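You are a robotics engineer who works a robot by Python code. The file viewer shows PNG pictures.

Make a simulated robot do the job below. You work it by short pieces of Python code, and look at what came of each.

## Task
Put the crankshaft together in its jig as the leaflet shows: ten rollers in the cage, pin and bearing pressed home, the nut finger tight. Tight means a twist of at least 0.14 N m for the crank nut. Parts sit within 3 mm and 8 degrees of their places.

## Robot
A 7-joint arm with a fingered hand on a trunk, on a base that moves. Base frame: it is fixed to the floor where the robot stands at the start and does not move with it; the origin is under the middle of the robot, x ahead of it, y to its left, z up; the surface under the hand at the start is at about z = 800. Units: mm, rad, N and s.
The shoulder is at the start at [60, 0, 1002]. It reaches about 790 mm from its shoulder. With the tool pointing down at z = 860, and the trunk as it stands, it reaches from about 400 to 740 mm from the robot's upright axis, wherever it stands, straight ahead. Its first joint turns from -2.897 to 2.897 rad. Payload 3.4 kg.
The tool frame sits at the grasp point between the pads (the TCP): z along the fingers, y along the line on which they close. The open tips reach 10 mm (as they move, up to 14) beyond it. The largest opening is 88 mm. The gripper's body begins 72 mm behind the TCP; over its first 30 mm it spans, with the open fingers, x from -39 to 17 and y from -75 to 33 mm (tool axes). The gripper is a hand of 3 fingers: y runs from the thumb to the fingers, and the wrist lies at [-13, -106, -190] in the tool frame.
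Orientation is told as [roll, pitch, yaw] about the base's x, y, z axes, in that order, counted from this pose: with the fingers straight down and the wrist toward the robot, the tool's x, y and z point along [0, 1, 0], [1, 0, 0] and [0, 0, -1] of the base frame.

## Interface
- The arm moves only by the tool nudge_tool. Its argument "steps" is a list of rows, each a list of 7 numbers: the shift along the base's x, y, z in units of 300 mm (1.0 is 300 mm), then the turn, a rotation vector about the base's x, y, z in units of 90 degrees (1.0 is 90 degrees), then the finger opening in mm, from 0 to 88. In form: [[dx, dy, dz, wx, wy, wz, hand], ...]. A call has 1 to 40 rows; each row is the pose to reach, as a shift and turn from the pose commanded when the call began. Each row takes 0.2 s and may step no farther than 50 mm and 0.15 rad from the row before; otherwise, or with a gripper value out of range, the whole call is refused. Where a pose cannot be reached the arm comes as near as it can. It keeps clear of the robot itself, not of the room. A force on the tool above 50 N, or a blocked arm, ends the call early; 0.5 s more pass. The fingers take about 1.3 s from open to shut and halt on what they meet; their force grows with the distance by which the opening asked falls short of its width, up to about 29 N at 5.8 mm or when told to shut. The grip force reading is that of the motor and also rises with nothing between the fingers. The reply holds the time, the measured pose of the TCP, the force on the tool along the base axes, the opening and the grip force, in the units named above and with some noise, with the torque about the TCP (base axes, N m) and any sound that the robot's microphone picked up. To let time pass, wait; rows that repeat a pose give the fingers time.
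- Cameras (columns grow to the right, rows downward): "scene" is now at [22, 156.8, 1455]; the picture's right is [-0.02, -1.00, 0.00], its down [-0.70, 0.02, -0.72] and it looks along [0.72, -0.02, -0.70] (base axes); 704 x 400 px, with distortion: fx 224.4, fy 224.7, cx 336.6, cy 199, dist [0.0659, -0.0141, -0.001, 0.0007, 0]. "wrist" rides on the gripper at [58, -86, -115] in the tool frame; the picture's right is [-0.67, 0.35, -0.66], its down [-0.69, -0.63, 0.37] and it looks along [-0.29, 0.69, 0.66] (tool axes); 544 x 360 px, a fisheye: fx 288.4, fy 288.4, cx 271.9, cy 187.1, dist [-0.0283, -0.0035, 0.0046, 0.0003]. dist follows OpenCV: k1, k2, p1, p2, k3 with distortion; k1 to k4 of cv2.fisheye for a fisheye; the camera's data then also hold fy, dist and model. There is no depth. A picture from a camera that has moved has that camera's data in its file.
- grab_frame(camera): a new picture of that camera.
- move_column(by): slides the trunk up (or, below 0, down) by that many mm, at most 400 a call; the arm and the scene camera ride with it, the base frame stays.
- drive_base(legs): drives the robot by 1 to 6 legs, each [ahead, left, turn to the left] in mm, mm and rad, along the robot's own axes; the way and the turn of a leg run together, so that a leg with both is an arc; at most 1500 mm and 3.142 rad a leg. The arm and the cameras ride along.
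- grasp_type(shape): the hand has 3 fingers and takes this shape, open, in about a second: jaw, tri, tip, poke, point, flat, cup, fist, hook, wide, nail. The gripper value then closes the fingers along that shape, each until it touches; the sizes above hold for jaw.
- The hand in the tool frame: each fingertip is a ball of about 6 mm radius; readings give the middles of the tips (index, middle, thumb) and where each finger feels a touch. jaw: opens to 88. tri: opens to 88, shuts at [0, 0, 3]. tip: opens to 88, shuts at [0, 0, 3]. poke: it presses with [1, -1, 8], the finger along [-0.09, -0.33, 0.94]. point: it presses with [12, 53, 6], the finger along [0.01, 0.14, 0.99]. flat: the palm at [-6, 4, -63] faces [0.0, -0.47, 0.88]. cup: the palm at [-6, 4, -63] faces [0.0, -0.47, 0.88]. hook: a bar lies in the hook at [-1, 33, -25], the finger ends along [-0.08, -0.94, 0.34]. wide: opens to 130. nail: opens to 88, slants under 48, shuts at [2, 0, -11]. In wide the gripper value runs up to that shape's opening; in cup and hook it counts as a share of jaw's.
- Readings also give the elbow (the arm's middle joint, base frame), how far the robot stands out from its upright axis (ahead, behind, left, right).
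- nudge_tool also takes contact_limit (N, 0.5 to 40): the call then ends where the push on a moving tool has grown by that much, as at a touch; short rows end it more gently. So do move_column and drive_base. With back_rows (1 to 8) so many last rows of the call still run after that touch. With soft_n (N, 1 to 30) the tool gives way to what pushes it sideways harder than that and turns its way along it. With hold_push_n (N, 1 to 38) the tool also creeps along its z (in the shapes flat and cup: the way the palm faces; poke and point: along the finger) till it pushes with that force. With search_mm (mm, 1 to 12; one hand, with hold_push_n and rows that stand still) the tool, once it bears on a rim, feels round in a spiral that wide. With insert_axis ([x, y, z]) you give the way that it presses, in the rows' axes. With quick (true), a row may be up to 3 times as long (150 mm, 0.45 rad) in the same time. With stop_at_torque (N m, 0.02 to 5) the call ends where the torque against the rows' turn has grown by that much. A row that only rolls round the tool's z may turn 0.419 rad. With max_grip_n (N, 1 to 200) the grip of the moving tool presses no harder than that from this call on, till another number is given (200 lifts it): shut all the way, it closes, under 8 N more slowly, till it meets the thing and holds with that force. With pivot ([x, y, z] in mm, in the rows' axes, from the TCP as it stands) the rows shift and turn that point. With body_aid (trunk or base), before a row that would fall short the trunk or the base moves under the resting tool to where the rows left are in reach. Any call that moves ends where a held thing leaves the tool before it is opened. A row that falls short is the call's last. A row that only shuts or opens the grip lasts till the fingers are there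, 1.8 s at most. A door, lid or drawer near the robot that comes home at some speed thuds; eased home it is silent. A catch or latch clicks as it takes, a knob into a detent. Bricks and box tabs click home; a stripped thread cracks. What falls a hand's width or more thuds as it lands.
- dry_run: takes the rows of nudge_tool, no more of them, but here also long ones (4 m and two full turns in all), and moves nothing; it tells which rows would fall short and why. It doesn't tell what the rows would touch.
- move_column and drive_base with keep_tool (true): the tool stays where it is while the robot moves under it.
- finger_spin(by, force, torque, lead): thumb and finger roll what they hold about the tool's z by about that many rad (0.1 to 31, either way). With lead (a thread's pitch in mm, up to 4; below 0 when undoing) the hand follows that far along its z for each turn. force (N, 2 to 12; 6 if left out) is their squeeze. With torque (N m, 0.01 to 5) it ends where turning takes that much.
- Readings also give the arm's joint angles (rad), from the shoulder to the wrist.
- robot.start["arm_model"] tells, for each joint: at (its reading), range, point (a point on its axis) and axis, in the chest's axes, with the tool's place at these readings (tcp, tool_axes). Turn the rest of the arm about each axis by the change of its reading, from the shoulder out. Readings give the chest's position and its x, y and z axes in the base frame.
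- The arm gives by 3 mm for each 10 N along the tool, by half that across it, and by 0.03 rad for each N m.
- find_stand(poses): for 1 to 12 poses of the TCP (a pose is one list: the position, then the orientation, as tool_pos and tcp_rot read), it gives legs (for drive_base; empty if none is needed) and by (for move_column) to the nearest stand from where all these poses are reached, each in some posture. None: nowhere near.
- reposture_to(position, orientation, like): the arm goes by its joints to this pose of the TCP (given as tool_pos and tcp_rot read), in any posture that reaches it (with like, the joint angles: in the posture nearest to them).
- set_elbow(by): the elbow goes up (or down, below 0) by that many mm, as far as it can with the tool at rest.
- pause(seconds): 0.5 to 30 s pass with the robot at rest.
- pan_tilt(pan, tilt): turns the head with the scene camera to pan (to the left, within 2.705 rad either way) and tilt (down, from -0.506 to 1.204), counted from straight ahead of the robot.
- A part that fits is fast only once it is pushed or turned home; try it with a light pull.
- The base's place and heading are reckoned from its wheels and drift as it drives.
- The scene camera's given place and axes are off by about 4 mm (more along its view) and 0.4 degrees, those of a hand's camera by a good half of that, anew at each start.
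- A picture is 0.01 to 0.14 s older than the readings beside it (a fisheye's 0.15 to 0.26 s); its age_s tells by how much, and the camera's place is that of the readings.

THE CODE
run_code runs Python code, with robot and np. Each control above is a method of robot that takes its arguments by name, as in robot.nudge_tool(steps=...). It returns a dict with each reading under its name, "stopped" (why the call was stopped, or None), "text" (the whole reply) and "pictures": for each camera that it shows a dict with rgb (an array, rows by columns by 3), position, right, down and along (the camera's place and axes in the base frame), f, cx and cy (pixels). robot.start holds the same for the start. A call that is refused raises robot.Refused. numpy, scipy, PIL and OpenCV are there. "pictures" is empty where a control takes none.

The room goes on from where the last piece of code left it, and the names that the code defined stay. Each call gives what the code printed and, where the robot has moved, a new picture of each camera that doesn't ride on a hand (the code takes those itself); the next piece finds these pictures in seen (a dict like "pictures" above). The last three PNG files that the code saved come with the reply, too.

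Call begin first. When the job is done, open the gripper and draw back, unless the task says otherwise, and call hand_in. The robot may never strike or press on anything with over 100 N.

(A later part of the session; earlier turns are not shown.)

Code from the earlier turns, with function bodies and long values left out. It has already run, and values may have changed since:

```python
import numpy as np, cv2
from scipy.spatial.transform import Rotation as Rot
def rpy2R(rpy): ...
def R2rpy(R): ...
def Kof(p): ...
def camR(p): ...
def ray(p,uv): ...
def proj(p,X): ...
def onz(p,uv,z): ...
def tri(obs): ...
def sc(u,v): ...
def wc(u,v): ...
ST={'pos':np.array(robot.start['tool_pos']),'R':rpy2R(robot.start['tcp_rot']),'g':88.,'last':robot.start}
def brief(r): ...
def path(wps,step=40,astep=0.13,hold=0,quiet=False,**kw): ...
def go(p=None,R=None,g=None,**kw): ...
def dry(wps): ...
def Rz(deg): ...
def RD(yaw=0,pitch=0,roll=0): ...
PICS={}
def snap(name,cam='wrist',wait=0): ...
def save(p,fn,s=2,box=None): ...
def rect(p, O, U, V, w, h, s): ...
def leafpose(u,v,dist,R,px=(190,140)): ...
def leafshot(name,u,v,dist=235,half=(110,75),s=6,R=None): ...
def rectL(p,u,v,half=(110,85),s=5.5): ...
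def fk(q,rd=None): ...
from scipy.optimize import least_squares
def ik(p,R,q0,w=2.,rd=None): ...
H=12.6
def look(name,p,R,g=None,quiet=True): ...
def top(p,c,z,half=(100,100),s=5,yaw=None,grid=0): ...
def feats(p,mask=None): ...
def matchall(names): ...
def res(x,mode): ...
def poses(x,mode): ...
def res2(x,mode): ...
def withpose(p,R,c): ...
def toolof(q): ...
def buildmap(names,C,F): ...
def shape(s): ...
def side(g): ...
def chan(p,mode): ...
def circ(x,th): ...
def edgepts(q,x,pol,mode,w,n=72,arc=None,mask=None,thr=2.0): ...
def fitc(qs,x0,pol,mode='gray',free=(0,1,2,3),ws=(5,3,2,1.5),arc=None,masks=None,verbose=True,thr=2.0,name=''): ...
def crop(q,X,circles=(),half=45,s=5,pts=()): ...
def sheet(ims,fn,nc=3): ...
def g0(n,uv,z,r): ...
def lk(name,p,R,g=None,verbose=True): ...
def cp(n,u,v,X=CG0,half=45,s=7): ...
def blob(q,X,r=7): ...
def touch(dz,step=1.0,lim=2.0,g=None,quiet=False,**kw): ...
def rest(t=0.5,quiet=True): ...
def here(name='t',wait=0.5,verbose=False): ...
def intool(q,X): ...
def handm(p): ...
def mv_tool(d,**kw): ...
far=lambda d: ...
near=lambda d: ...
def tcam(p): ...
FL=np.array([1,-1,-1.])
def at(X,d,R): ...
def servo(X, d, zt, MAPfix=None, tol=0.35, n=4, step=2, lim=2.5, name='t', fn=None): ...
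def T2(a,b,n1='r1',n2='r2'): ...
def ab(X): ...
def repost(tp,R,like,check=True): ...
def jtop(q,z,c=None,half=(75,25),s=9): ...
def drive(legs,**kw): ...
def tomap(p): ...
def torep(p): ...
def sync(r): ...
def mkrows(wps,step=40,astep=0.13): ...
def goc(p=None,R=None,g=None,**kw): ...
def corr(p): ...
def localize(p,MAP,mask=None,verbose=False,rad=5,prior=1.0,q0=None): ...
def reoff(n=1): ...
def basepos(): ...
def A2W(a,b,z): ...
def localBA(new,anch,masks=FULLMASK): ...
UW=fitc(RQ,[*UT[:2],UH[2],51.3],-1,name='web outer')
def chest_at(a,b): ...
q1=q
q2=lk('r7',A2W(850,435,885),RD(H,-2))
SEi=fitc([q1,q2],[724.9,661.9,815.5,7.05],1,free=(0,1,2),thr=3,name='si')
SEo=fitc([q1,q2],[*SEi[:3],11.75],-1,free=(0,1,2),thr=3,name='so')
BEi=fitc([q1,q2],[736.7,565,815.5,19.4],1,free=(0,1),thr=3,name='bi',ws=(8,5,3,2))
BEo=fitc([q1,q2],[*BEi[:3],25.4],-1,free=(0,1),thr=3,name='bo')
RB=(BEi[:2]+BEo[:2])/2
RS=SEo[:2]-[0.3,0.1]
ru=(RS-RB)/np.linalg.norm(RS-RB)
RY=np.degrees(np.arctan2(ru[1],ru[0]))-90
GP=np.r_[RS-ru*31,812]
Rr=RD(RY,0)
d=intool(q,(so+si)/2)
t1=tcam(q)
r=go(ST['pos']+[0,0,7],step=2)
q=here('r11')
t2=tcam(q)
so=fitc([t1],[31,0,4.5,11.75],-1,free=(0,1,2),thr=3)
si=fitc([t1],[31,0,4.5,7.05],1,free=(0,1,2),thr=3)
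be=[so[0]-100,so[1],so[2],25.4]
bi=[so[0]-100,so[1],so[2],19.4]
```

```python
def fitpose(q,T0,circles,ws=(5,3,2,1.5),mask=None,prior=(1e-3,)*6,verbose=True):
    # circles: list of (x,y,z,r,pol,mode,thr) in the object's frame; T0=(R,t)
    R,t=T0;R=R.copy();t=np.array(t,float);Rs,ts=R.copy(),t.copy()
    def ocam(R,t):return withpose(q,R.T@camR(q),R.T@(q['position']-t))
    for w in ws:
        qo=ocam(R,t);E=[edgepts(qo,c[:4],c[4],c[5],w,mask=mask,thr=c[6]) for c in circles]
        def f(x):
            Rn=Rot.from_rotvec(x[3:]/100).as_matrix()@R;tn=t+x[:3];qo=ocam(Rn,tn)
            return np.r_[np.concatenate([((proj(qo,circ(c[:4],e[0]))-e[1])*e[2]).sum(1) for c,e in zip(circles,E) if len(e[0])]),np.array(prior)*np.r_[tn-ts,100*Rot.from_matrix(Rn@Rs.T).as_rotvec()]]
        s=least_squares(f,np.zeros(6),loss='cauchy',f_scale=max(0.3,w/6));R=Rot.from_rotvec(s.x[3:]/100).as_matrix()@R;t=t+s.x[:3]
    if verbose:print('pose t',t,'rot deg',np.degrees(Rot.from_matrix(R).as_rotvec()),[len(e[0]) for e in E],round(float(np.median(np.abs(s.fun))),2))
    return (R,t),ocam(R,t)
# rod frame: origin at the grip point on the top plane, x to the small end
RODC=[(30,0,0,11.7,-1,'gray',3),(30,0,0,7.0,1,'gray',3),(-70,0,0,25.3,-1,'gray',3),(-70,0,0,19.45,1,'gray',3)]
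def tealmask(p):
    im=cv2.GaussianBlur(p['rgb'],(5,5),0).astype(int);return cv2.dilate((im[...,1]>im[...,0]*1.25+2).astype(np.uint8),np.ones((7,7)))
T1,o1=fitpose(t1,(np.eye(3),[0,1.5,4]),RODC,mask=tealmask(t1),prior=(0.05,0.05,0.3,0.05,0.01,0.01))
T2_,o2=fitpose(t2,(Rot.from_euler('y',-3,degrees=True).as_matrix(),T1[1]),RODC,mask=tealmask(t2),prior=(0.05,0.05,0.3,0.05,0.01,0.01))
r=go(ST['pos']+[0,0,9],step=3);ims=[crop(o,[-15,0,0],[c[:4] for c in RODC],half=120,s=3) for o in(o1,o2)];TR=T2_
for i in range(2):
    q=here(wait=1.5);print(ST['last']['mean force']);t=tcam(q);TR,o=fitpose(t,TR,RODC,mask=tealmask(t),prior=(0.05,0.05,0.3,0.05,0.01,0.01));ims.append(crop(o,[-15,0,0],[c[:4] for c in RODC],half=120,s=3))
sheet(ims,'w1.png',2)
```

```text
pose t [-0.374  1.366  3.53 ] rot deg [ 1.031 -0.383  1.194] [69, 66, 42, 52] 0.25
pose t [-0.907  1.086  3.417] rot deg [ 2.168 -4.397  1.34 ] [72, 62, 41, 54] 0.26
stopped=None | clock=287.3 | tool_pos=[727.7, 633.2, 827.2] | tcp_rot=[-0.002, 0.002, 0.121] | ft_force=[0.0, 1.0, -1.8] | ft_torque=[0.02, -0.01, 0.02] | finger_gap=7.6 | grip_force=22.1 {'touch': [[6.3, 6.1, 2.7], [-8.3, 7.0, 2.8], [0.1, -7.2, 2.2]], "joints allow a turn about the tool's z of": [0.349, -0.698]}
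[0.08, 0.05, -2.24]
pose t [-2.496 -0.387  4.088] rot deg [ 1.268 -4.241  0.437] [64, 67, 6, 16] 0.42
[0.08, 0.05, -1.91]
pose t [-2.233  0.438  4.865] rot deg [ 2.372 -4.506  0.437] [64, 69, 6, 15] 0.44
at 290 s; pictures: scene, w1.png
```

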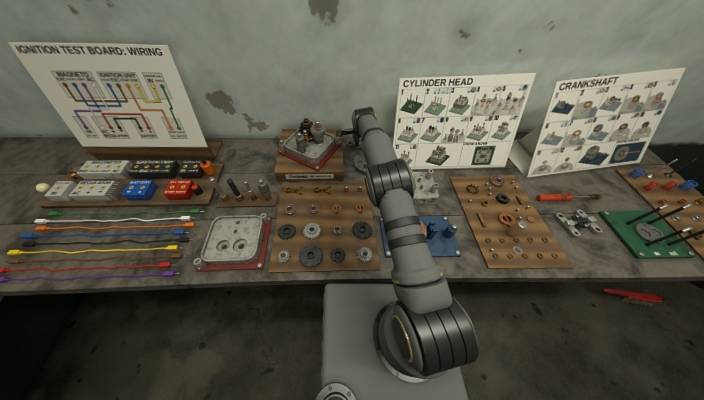

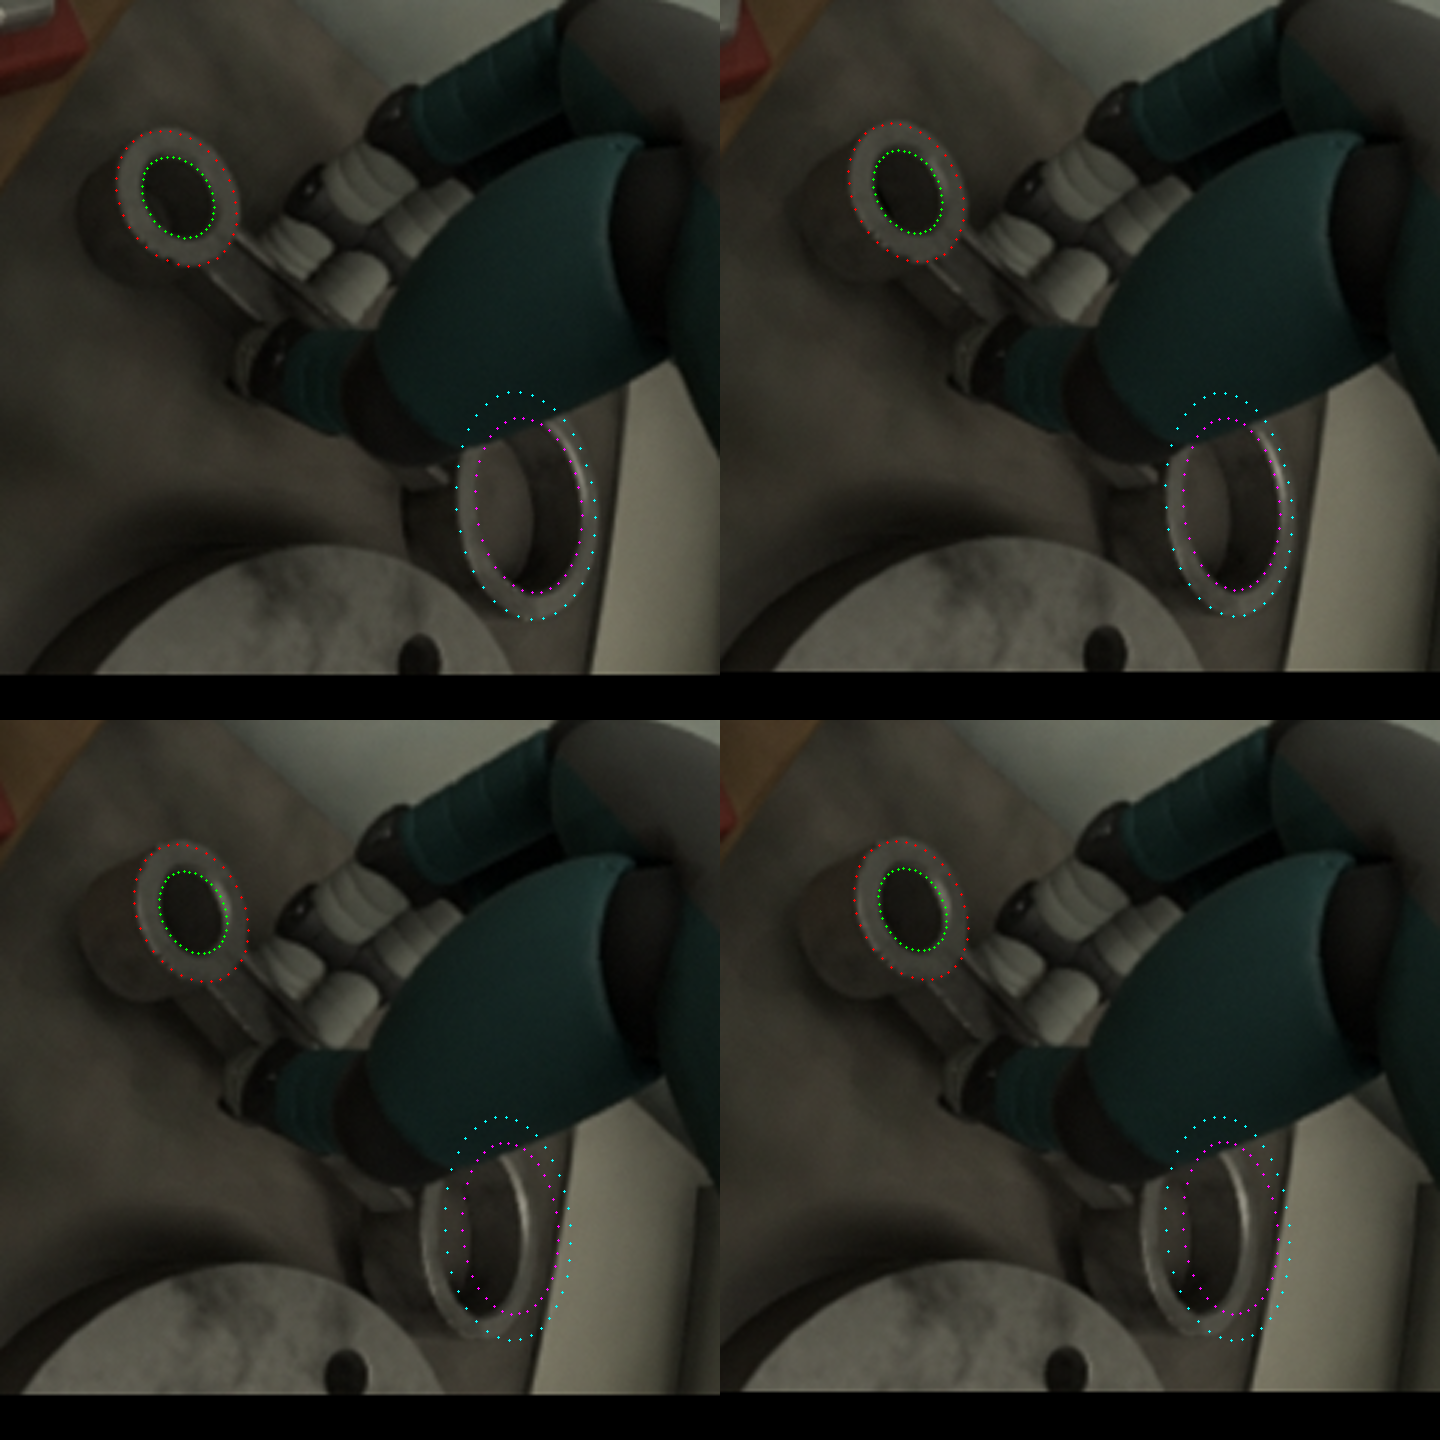

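```python
pr=(0.05,0.05,0.3,0.05,0.01,0.01)
TR,o=fitpose(t,(Rot.from_euler('y',-10,degrees=True).as_matrix(),[-1.5,1.2,3.5]),RODC,mask=tealmask(t),prior=pr,ws=(8,5,3,2));ims=[crop(o,[-15,0,0],[c[:4] for c in RODC],half=120,s=3)]
print(ST['last']['tool_pos'])
r=go(ST['pos']+[0,0,6],step=2)
q=here(wait=1.5);print(ST['last']['mean force'],ST['last']['ft_torque'],ST['last']['touch'],ST['last']['fingertips']);t=tcam(q);TR,o=fitpose(t,TR,RODC,mask=tealmask(t),prior=pr,ws=(8,5,3,2));ims.append(crop(o,[-15,0,0],[c[:4] for c in RODC],half=120,s=3))
sheet(ims,'w1.png',2)
```

```text
pose t [-1.352  1.237  3.424] rot deg [ 3.32  -9.583  1.203] [64, 70, 49, 52] 0.28
[727.8, 633.3, 827.1]
stopped=None | clock=291.3 | tool_pos=[728.4, 634.0, 833.7] | tcp_rot=[-0.003, 0.005, 0.119] | ft_force=[-0.2, -0.5, -1.8] | ft_torque=[0.07, 0.01, -0.01] | finger_gap=7.6 | grip_force=21.8 {'touch': [[6.6, 5.6, 2.6], [-8.1, 7.0, 3.3], [-2.1, -6.9, 1.8]], "joints allow a turn about the tool's z of": [0.349, -0.524]}
[-0.1, -0.04, -2.08] [0.1, 0.0, -0.02] [[6.0, 5.6, 3.2], [-7.6, 7.4, 3.5], [-0.3, -7.2, 2.4]] [[6.3, 8.7, 3.1], [-8.2, 10.1, 3.1], [-0.6, -11.2, 2.3]]
pose t [-1.176  1.649  4.128] rot deg [  3.381 -10.974   1.816] [56, 70, 47, 53] 0.29
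at 293 s; pictures: scene, w1.png
```

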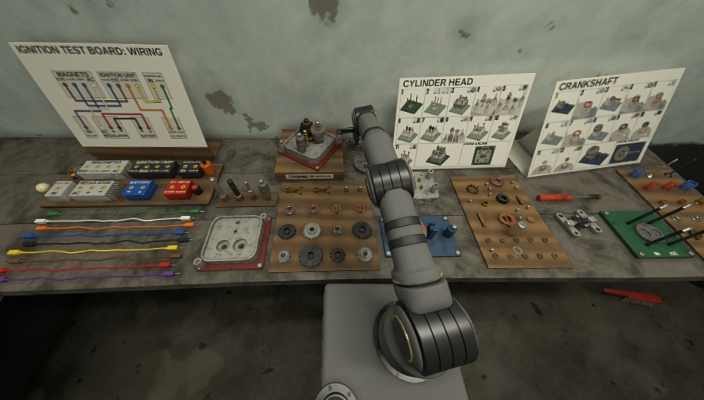

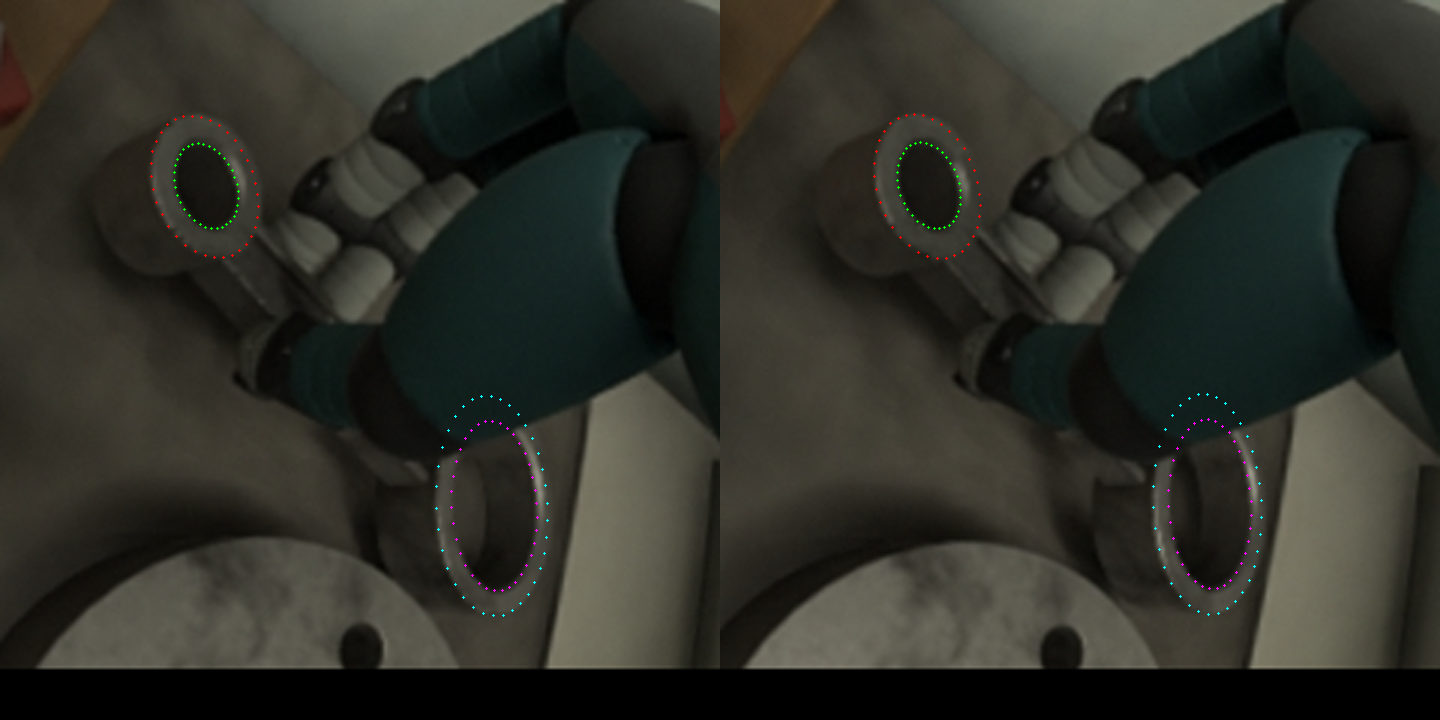

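```python
def rodpose(ws=(5,3,2)):
    global TR
    q=here(wait=0.5);t=tcam(q);TR,o=fitpose(t,TR,RODC,mask=tealmask(t),prior=pr,ws=ws);return q,o
rest(3);rodpose();print(ST['last']['clock'])
r=go(ST['pos']+[0,0,5],g=0,step=2,max_grip_n=200,hold=2)
for i in range(4):
    q,o=rodpose((8,5,3,2));print(ST['last']['clock'],ST['last']['grip_force'],ST['last']['mean force']);rest(3)
sheet([crop(o,[-15,0,0],[c[:4] for c in RODC],half=120,s=3)],'w1.png',1)
```

```text
pose t [-1.259  2.061  4.075] rot deg [  3.442 -12.789  -0.483] [57, 71, 49, 56] 0.26
296.3
stopped=None | clock=297.7 | tool_pos=[729.1, 634.0, 839.3] | tcp_rot=[-0.004, 0.003, 0.123] | ft_force=[0.8, 0.4, -2.0] | ft_torque=[0.01, 0.03, 0.01] | finger_gap=4.6 | grip_force=29.5 {'mean force': [0.05, 0.03, -1.66], 'touch': [[5.9, 3.0, 1.7], [-8.5, 7.3, 3.7], [-4.4, -7.2, 1.7]], "joints allow a turn about the tool's z of": [0.349, -0.524]}
pose t [-4.247  5.788  5.342] rot deg [  8.665 -14.258   4.11 ] [50, 69, 29, 16] 0.4
298.2 29.1 [-0.27, 0.19, -1.85]
pose t [ 5.754 21.308 26.755] rot deg [ 15.861 -21.026   7.092] [28, 37, 21, 18] 0.54
301.7 29.0 [0.26, 0.24, -1.47]
pose t [-1.874  6.741  7.481] rot deg [  6.537 -13.801  -5.51 ] [47, 72, 27, 17] 0.47
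305.2 28.6 [-0.43, 0.03, -1.51]
pose t [-3.324  4.671  4.059] rot deg [  7.601 -13.313   0.679] [46, 70, 25, 9] 0.42
308.8 29.0 [-0.6, 0.0, -1.6]
at 312 s; pictures: scene, w1.png
```

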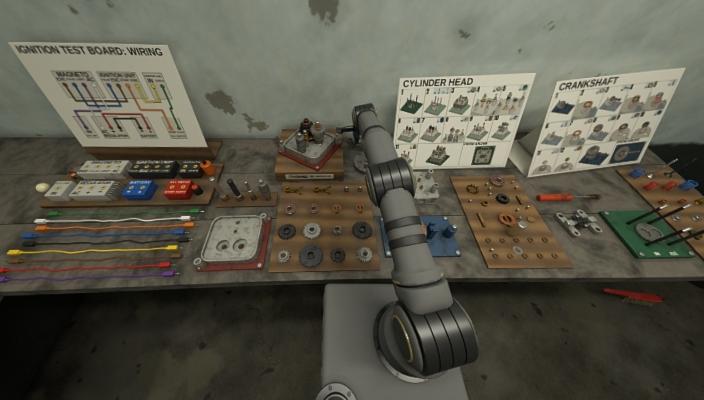

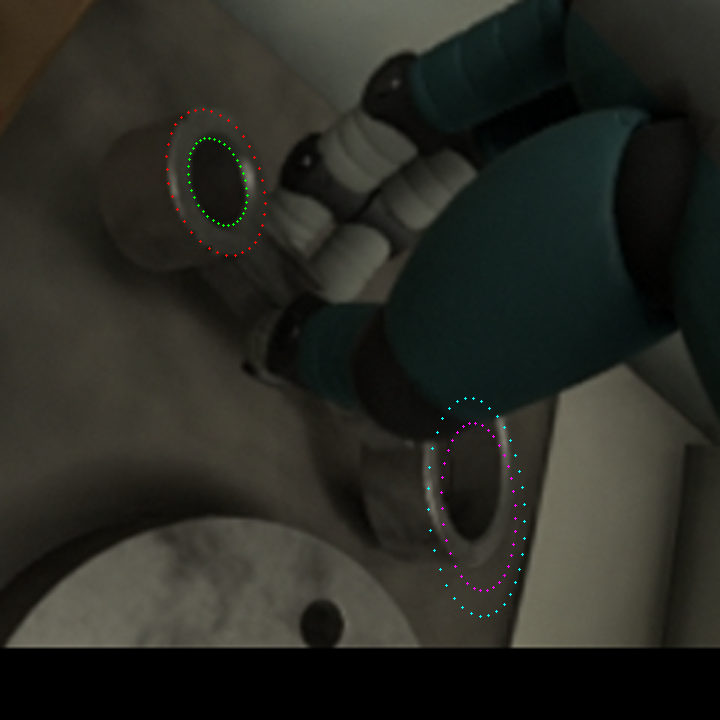

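```python
r=go(ST['pos']+[0,0,-12],step=2,max_grip_n=12,contact_limit=8)
print(r.get('touch'))
r=go(np.r_[ST['pos'][:2],811.8],step=1.5,contact_limit=6)
print(r.get('touch'))
r=go(g=28,hold=2)
r=go(ST['pos']+[0,0,25],step=6,quiet=True)
q1=here('r6');q2=lk('r7',A2W(850,435,885),RD(H,-2))
save(q1,'w1.png');save(q2,'w2.png')
```

```text
stopped=None | clock=313.6 | tool_pos=[729.4, 634.0, 828.0] | tcp_rot=[-0.003, 0.002, 0.121] | ft_force=[1.3, -0.3, -1.3] | ft_torque=[-0.05, -0.01, 0.0] | finger_gap=7.2 | grip_force=12.1 {'touch': [[7.9, 5.6, 3.3], [-6.9, 6.0, 3.1], [-1.3, -8.7, 3.0]], "joints allow a turn about the tool's z of": [0.349, -0.524]}
[[7.9, 5.6, 3.3], [-6.9, 6.0, 3.1], [-1.3, -8.7, 3.0]]
stopped=None | clock=316.1 | tool_pos=[729.4, 635.7, 811.7] | tcp_rot=[-0.006, 0.004, 0.118] | ft_force=[-0.3, 0.6, 1.3] | ft_torque=[-0.06, -0.05, 0.0] | finger_gap=7.6 | grip_force=12.5 {'touch': [[7.1, 5.0, 3.4], [-7.5, 4.7, 2.6], [0.4, -8.1, 3.1]], "joints allow a turn about the tool's z of": [0.349, -0.524]}
[[7.1, 5.0, 3.4], [-7.5, 4.7, 2.6], [0.4, -8.1, 3.1]]
stopped=None | clock=317.9 | tool_pos=[729.1, 635.4, 811.2] | tcp_rot=[-0.004, 0.001, 0.12] | ft_force=[-0.5, -0.6, -0.2] | ft_torque=[0.01, -0.02, -0.05] | finger_gap=25.8 | grip_force=0.0 {'mean force': [0.23, 0.13, 0.17], "joints allow a turn about the tool's z of": [0.349, -0.524]}
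loc 25 [-4.539 -4.612  0.503 -1.469 -0.618 -0.518] 0.46
at 321 s; pictures: scene, w1.png, w2.png
```

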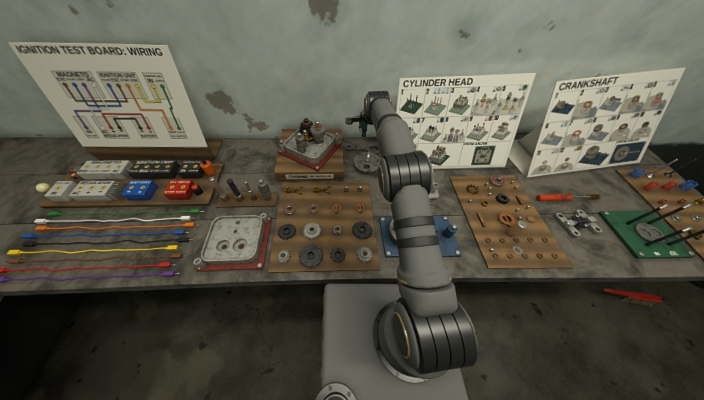

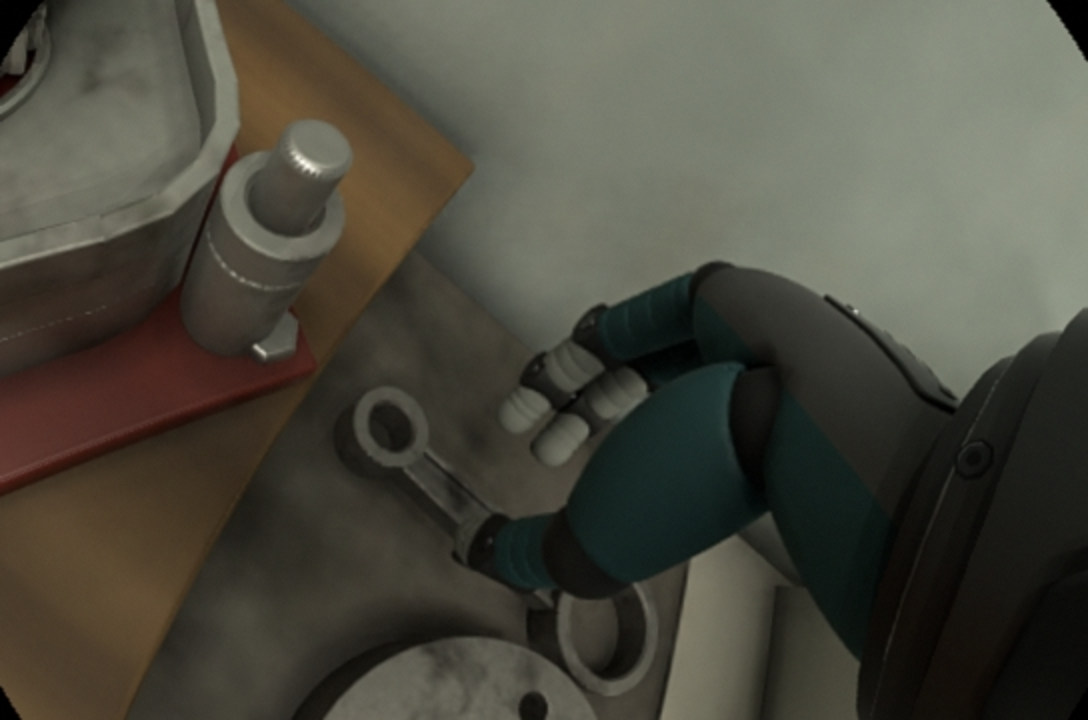

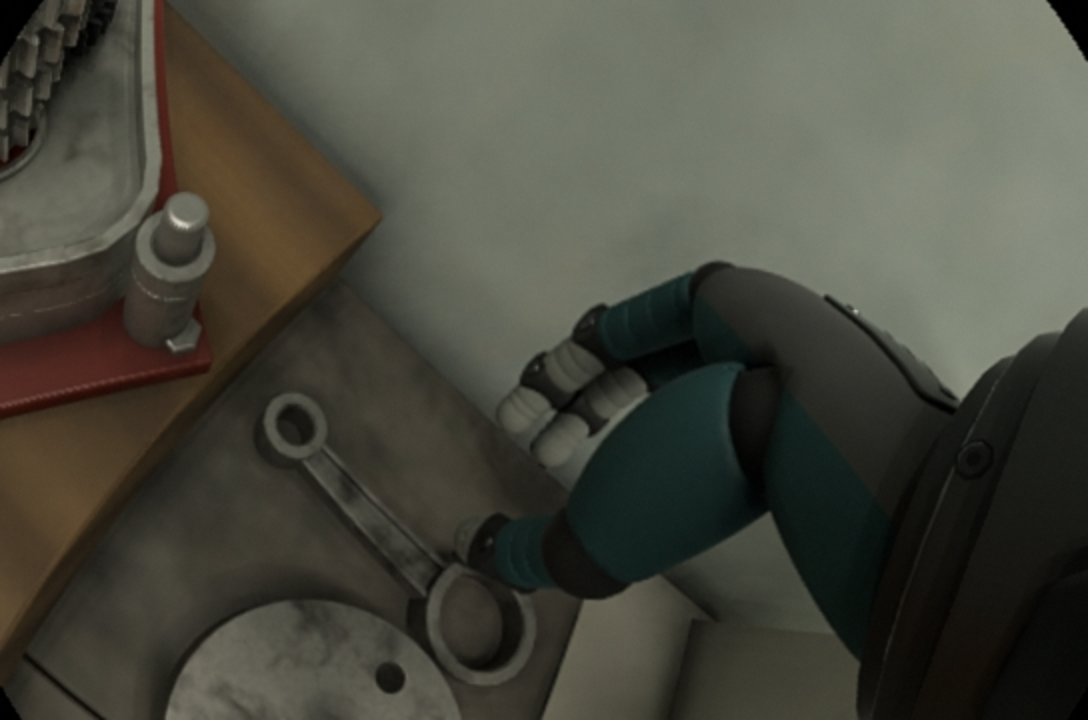

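```python
q1=corr(PICS['r6']);q2=corr(PICS['r7'])
X=onz(q1,wc(391,428),815.5);Y=onz(q2,wc(481,625),815.5);print(X,Y)
SEo=fitc([q1,q2],[*X,11.75],-1,free=(0,1),thr=3,name='so');SEi=fitc([q1,q2],[*X,7.05],1,free=(0,1),thr=3,name='si')
BEi=fitc([q1,q2],[*Y,19.4],1,free=(0,1),thr=3,name='bi');BEo=fitc([q1,q2],[*BEi[:3],25.4],-1,free=(0,1),thr=3,name='bo')
RB=(BEi[:2]+BEo[:2])/2;RS=(SEi[:2]+SEo[:2])/2;print(np.linalg.norm(RS-RB));ru=(RS-RB)/np.linalg.norm(RS-RB);RY=np.degrees(np.arctan2(ru[1],ru[0]))-90;print(RY)
GP=np.r_[RB+ru*30.5,812];Rr=RD(RY,0);print(GP,'gap to web',np.linalg.norm(GP[:2]-UW[:2])-51.5)
shape('tip')
goc(GP+[0,0,50],Rr,25,step=20,quiet=True)
goc(GP+[0,0,18],Rr,step=8,contact_limit=4);print(ST['last']['joint angles'])
q=here('r8');q=corr(PICS['r8']);t=tcam(q)
RODC=[(69.5,0,0,11.7,-1,'gray',3),(69.5,0,0,7.0,1,'gray',3),(-30.5,0,0,25.3,-1,'gray',3),(-30.5,0,0,19.45,1,'gray',3)]
TR,o=fitpose(t,(np.eye(3),[0,0,815.5-toolof(q)[0][2]]),RODC,mask=tealmask(t),prior=(0.01,0.01,2,2,2,0.01))
sheet([crop(o,[10,0,0],[c[:4] for c in RODC],half=130,s=4,pts=[[0,0,0]])],'w1.png',1);print(ST['last']['fingertips'],ST['last']['finger_gap'])
```

```text
[724.233 661.994 815.5  ] [731.581 563.409 815.5  ]
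so [725.047 662.4   815.5    11.75 ] n 138 med 0.39
si [724.889 662.902 815.5     7.05 ] n 120 med 0.4
bi [732.758 563.618 815.5    19.4  ] n 113 med 0.26
bo [733.607 563.201 815.5    25.4  ] n 106 med 0.24
99.58118814820402
4.73164904437111
[730.666 593.805 812.   ] gap to web 28.19198785234552
stopped=None | clock=325.0 | tool_pos=[728.7, 596.5, 830.3] | tcp_rot=[0.004, 0.006, 0.081] | ft_force=[-0.3, 0.3, 0.7] | ft_torque=[-0.01, -0.02, 0.0] | finger_gap=25.9 | grip_force=0.1 {"joints allow a turn about the tool's z of": [0.524, -0.698]}
[-0.187, 1.063, -0.239, 0.897, 0.099, 0.569, 0.204]
pose t [ -1.597  -1.329 -14.068] rot deg [0.008 0.511 0.129] [72, 62, 38, 30] 0.3
[[1.3, 18.2, 3.2], [-6.5, -2.8, -40.9], [-0.2, -19.0, 1.8]] 25.9
at 326 s; pictures: scene, w1.png
```

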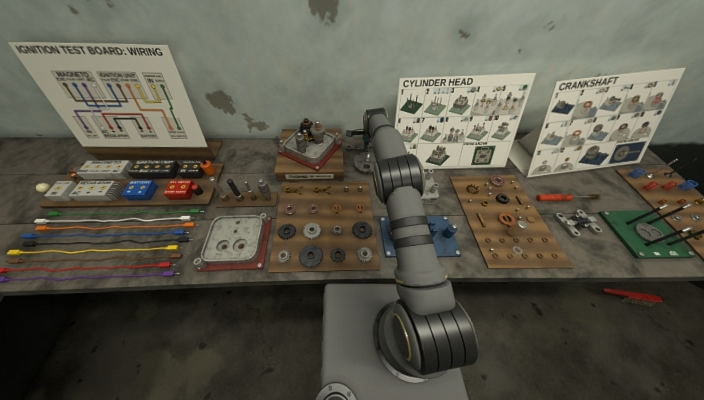

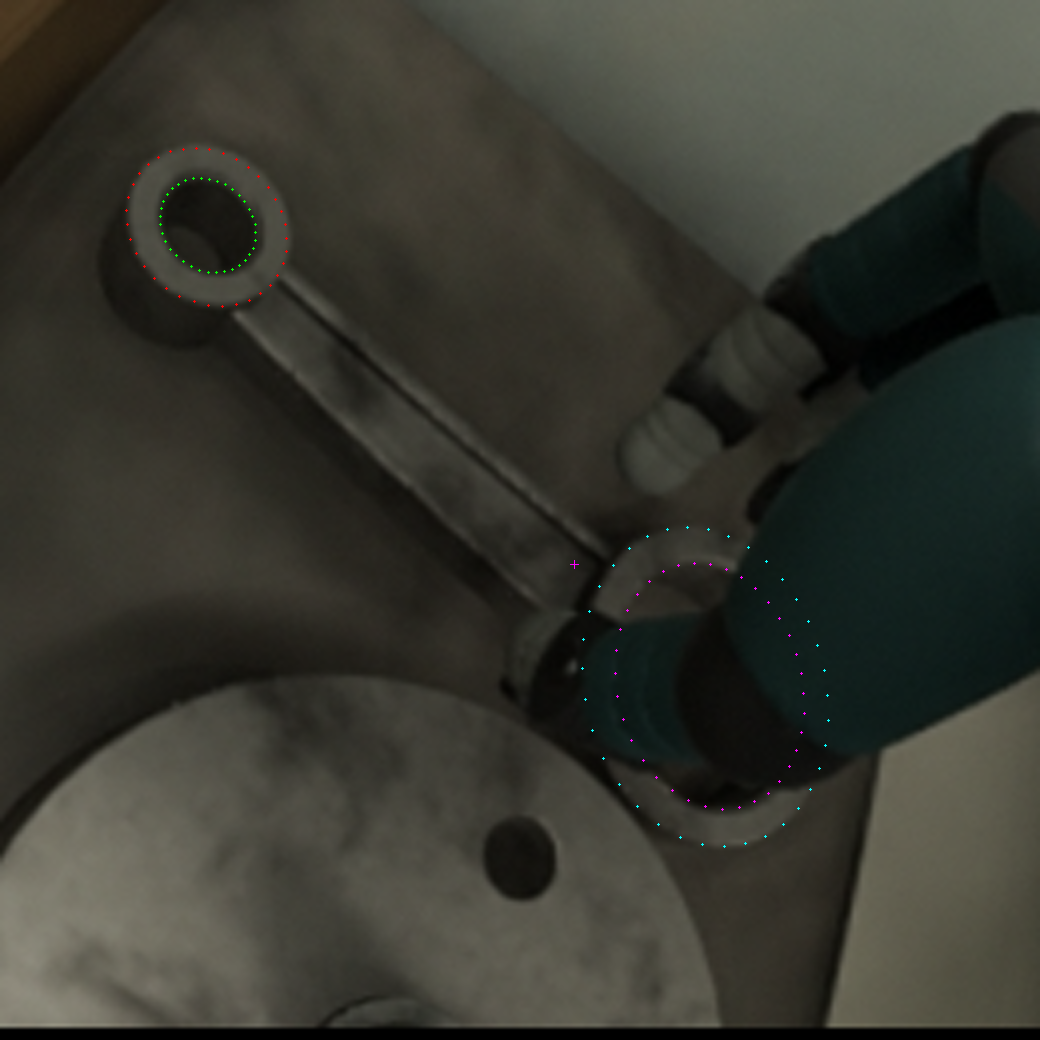

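```python
d=TR[1]*FL;print(d)
r=mv_tool([d[0],d[1]+0.5,8],g=21.5,step=3,contact_limit=2.5,hold=1)
q=here('r8');q=corr(PICS['r8']);t=tcam(q)
TR,o=fitpose(t,(np.eye(3),[0,0,815.5-toolof(q)[0][2]]),RODC,mask=tealmask(t),prior=(0.01,0.01,2,2,2,0.01));d=TR[1]*FL;print(ST['last']['fingertips'])
r=mv_tool([d[0],d[1]+0.5,toolof(q)[0][2]-811.3],step=1,contact_limit=2)
q=here('r8');q=corr(PICS['r8']);t=tcam(q);print(ST['last']['mean force'],ST['last'].get('touch'))
TR,o=fitpose(t,(np.eye(3),[0,0,815.5-toolof(q)[0][2]]),RODC,mask=tealmask(t),prior=(0.01,0.01,2,2,2,0.01))
sheet([crop(o,[10,0,0],[c[:4] for c in RODC],half=130,s=4,pts=[[0,0,0]])],'w1.png',1)
```

```text
[-1.597  1.329 14.068]
stopped=None | clock=326.6 | tool_pos=[731.7, 595.4, 822.2] | tcp_rot=[0.004, 0.006, 0.081] | ft_force=[0.2, -0.8, -0.5] | ft_torque=[0.02, -0.03, 0.02] | finger_gap=20.6 | grip_force=0.1 {"joints allow a turn about the tool's z of": [0.524, -0.698]}
pose t [-0.849  0.266 -7.182] rot deg [-0.018  0.524  0.146] [72, 63, 38, 28] 0.34
[[0.1, 16.8, 3.8], [-6.5, -2.8, -40.9], [0.2, -16.6, 1.6]]
stopped=stopped in row 11: the force on the tool changed by as much as was asked; the commanded pose now lies on the row's line, as far along as the tool got | clock=330.2 | tool_pos=[731.5, 595.2, 812.4] | tcp_rot=[0.002, 0.006, 0.081] | ft_force=[0.2, 0.5, 0.3] | ft_torque=[0.02, -0.01, -0.06] | finger_gap=18.4 | grip_force=0.1 {'touch': [None, None, [-1.2, -29.3, -7.1]], "joints allow a turn about the tool's z of": [0.524, -0.698], 'stopped in row 11': "the force on the tool changed by as much as was asked; the commanded pose now lies on the row's line, as far along as the tool got"}
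[1.3, 0.26, 0.17] [None, None, [-0.5, -29.3, -7.0]]
pose t [0.261 1.694 2.493] rot deg [0.01  0.401 0.199] [72, 64, 37, 24] 0.36
at 331 s; pictures: scene, w1.png
```

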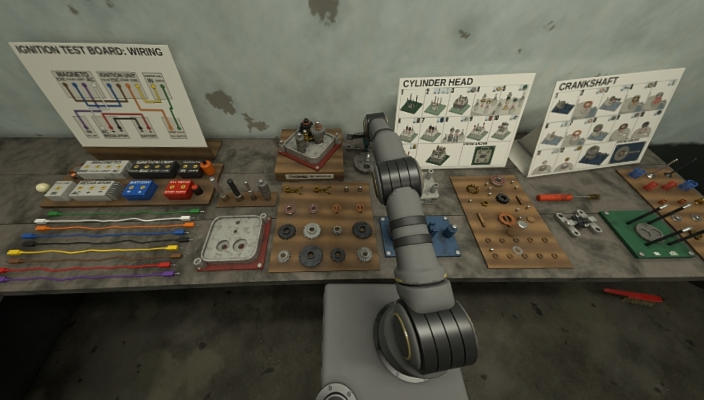

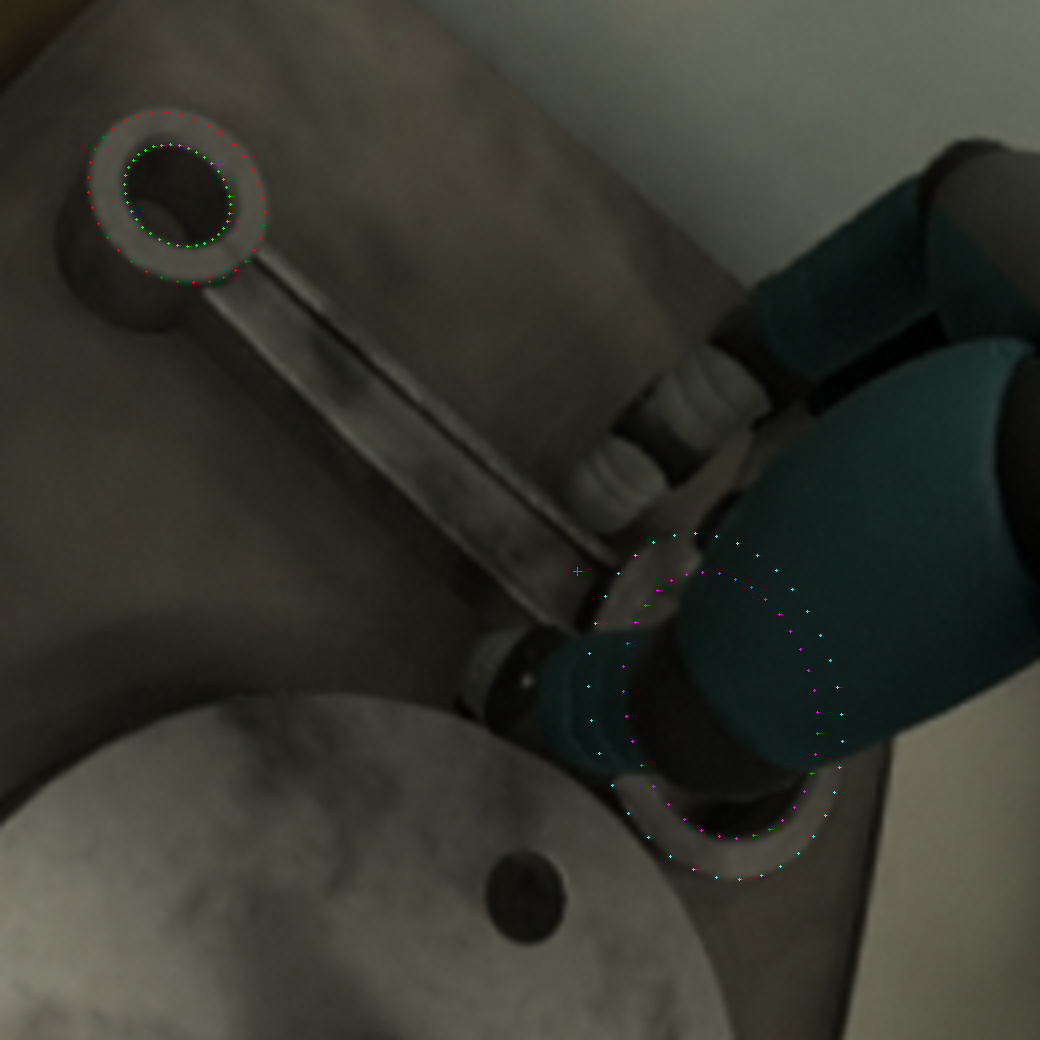

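```python
r=go(g=0,max_grip_n=6,hold=2)
r=mv_tool([0,8,0],step=2,contact_limit=6)
r=go(g=22,hold=1,quiet=True)
q=here('r8');q=corr(PICS['r8']);t=tcam(q)
TR,o=fitpose(t,(np.eye(3),[0,0.5,815.5-toolof(q)[0][2]]),RODC,mask=tealmask(t),prior=(0.01,0.01,2,2,2,0.01),ws=(8,5,3,2));d=TR[1]*FL
r=mv_tool([d[0]-0.3,d[1],toolof(q)[0][2]-811.0],step=1,contact_limit=2.5)
r=go(g=0,max_grip_n=6,hold=2,quiet=True);r=go(g=0,max_grip_n=18,hold=2);print(r['fingertips'])
q=here('r10');t=tcam(q);TR,o1=fitpose(t,(TR[0],[0,0.5,815.5-toolof(q)[0][2]]),RODC,mask=tealmask(t),prior=(0.01,0.01,2,0.5,0.5,0.01));TR0=TR
r=go(ST['pos']+[0,0,7],step=2)
pr=(0.05,0.05,0.5,0.1,0.01,0.01)
for i in range(3):
    q,o=rodpose((8,5,3,2));print(ST['last']['clock'],ST['last']['grip_force'],ST['last']['mean force']);rest(2)
sheet([crop(x,[15,0,0],[c[:4] for c in RODC],half=120,s=3) for x in(o1,o)],'w1.png',2)
```

```text
stopped=None | clock=332.1 | tool_pos=[731.1, 595.3, 812.0] | tcp_rot=[0.004, 0.006, 0.081] | ft_force=[0.6, -0.1, 0.1] | ft_torque=[-0.01, -0.01, 0.0] | finger_gap=9.0 | grip_force=6.3 {'mean force': [0.56, -0.14, 0.29], 'touch': [[-0.4, 7.2, 4.4], None, [-0.6, -8.6, 2.2]], "joints allow a turn about the tool's z of": [0.524, -0.698]}
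stopped=None | clock=333.4 | tool_pos=[740.5, 595.2, 812.0] | tcp_rot=[0.004, 0.006, 0.081] | ft_force=[-0.1, 0.3, -0.2] | ft_torque=[0.02, -0.03, 0.0] | finger_gap=8.9 | grip_force=6.5 {'touch': [[0.0, 7.3, 4.6], None, [0.4, -9.7, 1.4]], "joints allow a turn about the tool's z of": [0.349, -0.524]}
pose t [0.242 1.911 2.606] rot deg [0.001 0.58  0.978] [72, 65, 36, 27] 0.35
stopped=None | clock=336.6 | tool_pos=[737.3, 595.8, 810.8] | tcp_rot=[0.004, 0.006, 0.081] | ft_force=[0.2, -0.1, -0.1] | ft_torque=[0.0, -0.03, -0.01] | finger_gap=23.0 | grip_force=0.1 {"joints allow a turn about the tool's z of": [0.524, -0.524]}
stopped=None | clock=339.1 | tool_pos=[737.3, 595.8, 810.5] | tcp_rot=[0.004, 0.006, 0.081] | ft_force=[-0.1, 0.0, -0.6] | ft_torque=[0.02, 0.02, 0.02] | finger_gap=12.2 | grip_force=17.8 {'mean force': [0.19, 0.01, 0.18], 'touch': [[-1.0, 9.8, 2.7], None, [-0.3, -7.1, 2.1]], "joints allow a turn about the tool's z of": [0.524, -0.524]}
[[0.2, 12.0, 3.2], [-6.8, -1.9, -48.9], [-0.5, -9.6, 2.2]]
pose t [ 0.115 -0.839  4.926] rot deg [0.128 0.479 1.451] [70, 65, 35, 27] 0.28
stopped=None | clock=341.0 | tool_pos=[736.6, 595.4, 817.8] | tcp_rot=[0.002, 0.006, 0.081] | ft_force=[0.4, 1.1, -2.1] | ft_torque=[0.03, -0.01, -0.01] | finger_gap=11.7 | grip_force=18.7 {'touch': [[0.7, 9.8, 2.5], None, [0.1, -7.2, 2.2]], "joints allow a turn about the tool's z of": [0.524, -0.524]}
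pose t [ 0.666 -0.84   4.392] rot deg [1.324 4.998 0.923] [72, 70, 29, 28] 0.24
341.5 17.9 [-0.21, 0.2, -1.98]
pose t [ 0.675 -0.87   4.38 ] rot deg [1.409 5.022 0.889] [72, 69, 30, 28] 0.25
344.0 17.8 [-0.41, -0.02, -2.3]
pose t [ 0.665 -0.849  4.353] rot deg [1.47  4.927 0.93 ] [72, 70, 31, 29] 0.24
346.5 18.2 [0.09, -0.12, -1.79]
at 348 s; pictures: scene, w1.png
```

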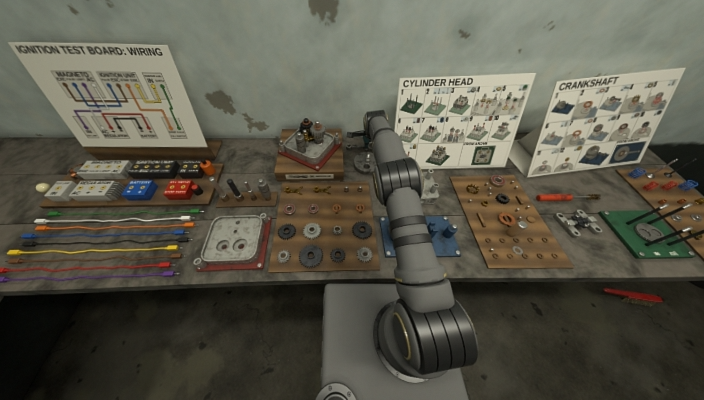

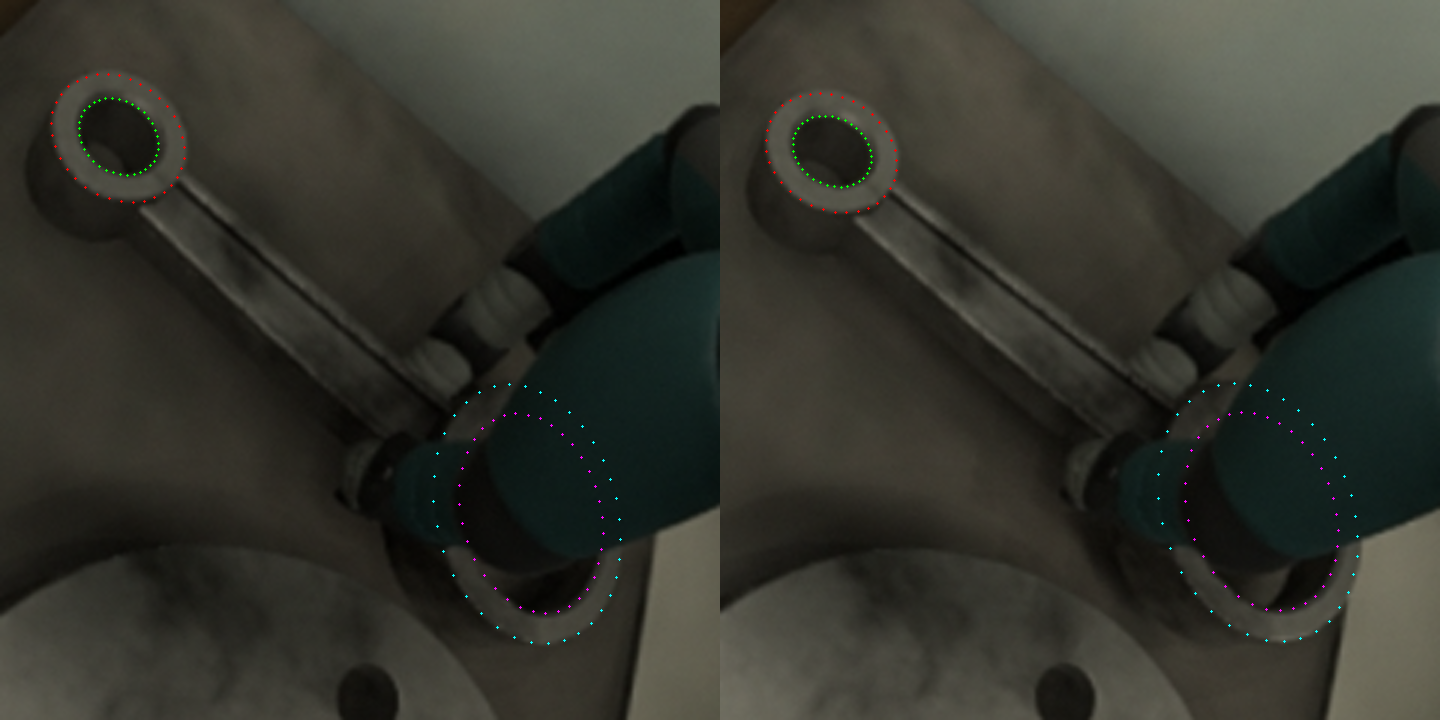

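```python
for k in range(2):
    r=go(ST['pos']+[0,0,6],step=2,quiet=True)
    TR=(Rot.from_euler('y',2,degrees=True).as_matrix()@TR[0],TR[1])
    for i in range(2):
        q,o=rodpose((10,8,5,3,2));print(ST['last']['clock'],ST['last']['tool_pos'],ST['last']['grip_force'],ST['last']['mean force'],ST['last']['ft_torque']);rest(1.5)
sheet([crop(x,[15,0,0],[c[:4] for c in RODC],half=120,s=3) for x in(o1,o)],'w1.png',2)
```

```text
pose t [ 0.403 -0.828  4.273] rot deg [2.14  5.51  2.461] [72, 69, 24, 28] 0.27
349.9 [738.0, 595.4, 825.1] 18.2 [-0.21, -0.37, -2.13] [0.01, 0.01, 0.03]
pose t [ 0.452 -0.824  4.251] rot deg [2.091 5.75  2.413] [72, 70, 25, 28] 0.26
351.9 [737.9, 595.4, 825.1] 18.0 [0.4, -0.07, -2.21] [-0.02, -0.02, -0.01]
pose t [ 0.765 -0.593  4.424] rot deg [2.174 5.396 0.624] [71, 72, 23, 28] 0.25
354.9 [738.1, 594.8, 831.0] 18.4 [-0.12, -0.84, -1.93] [-0.01, -0.02, -0.03]
pose t [ 0.799 -0.621  4.36 ] rot deg [2.323 5.453 0.579] [70, 71, 23, 29] 0.24
356.9 [738.2, 594.8, 831.0] 18.6 [-0.18, 0.19, -2.13] [-0.02, -0.02, -0.02]
at 358 s; pictures: scene, w1.png
```

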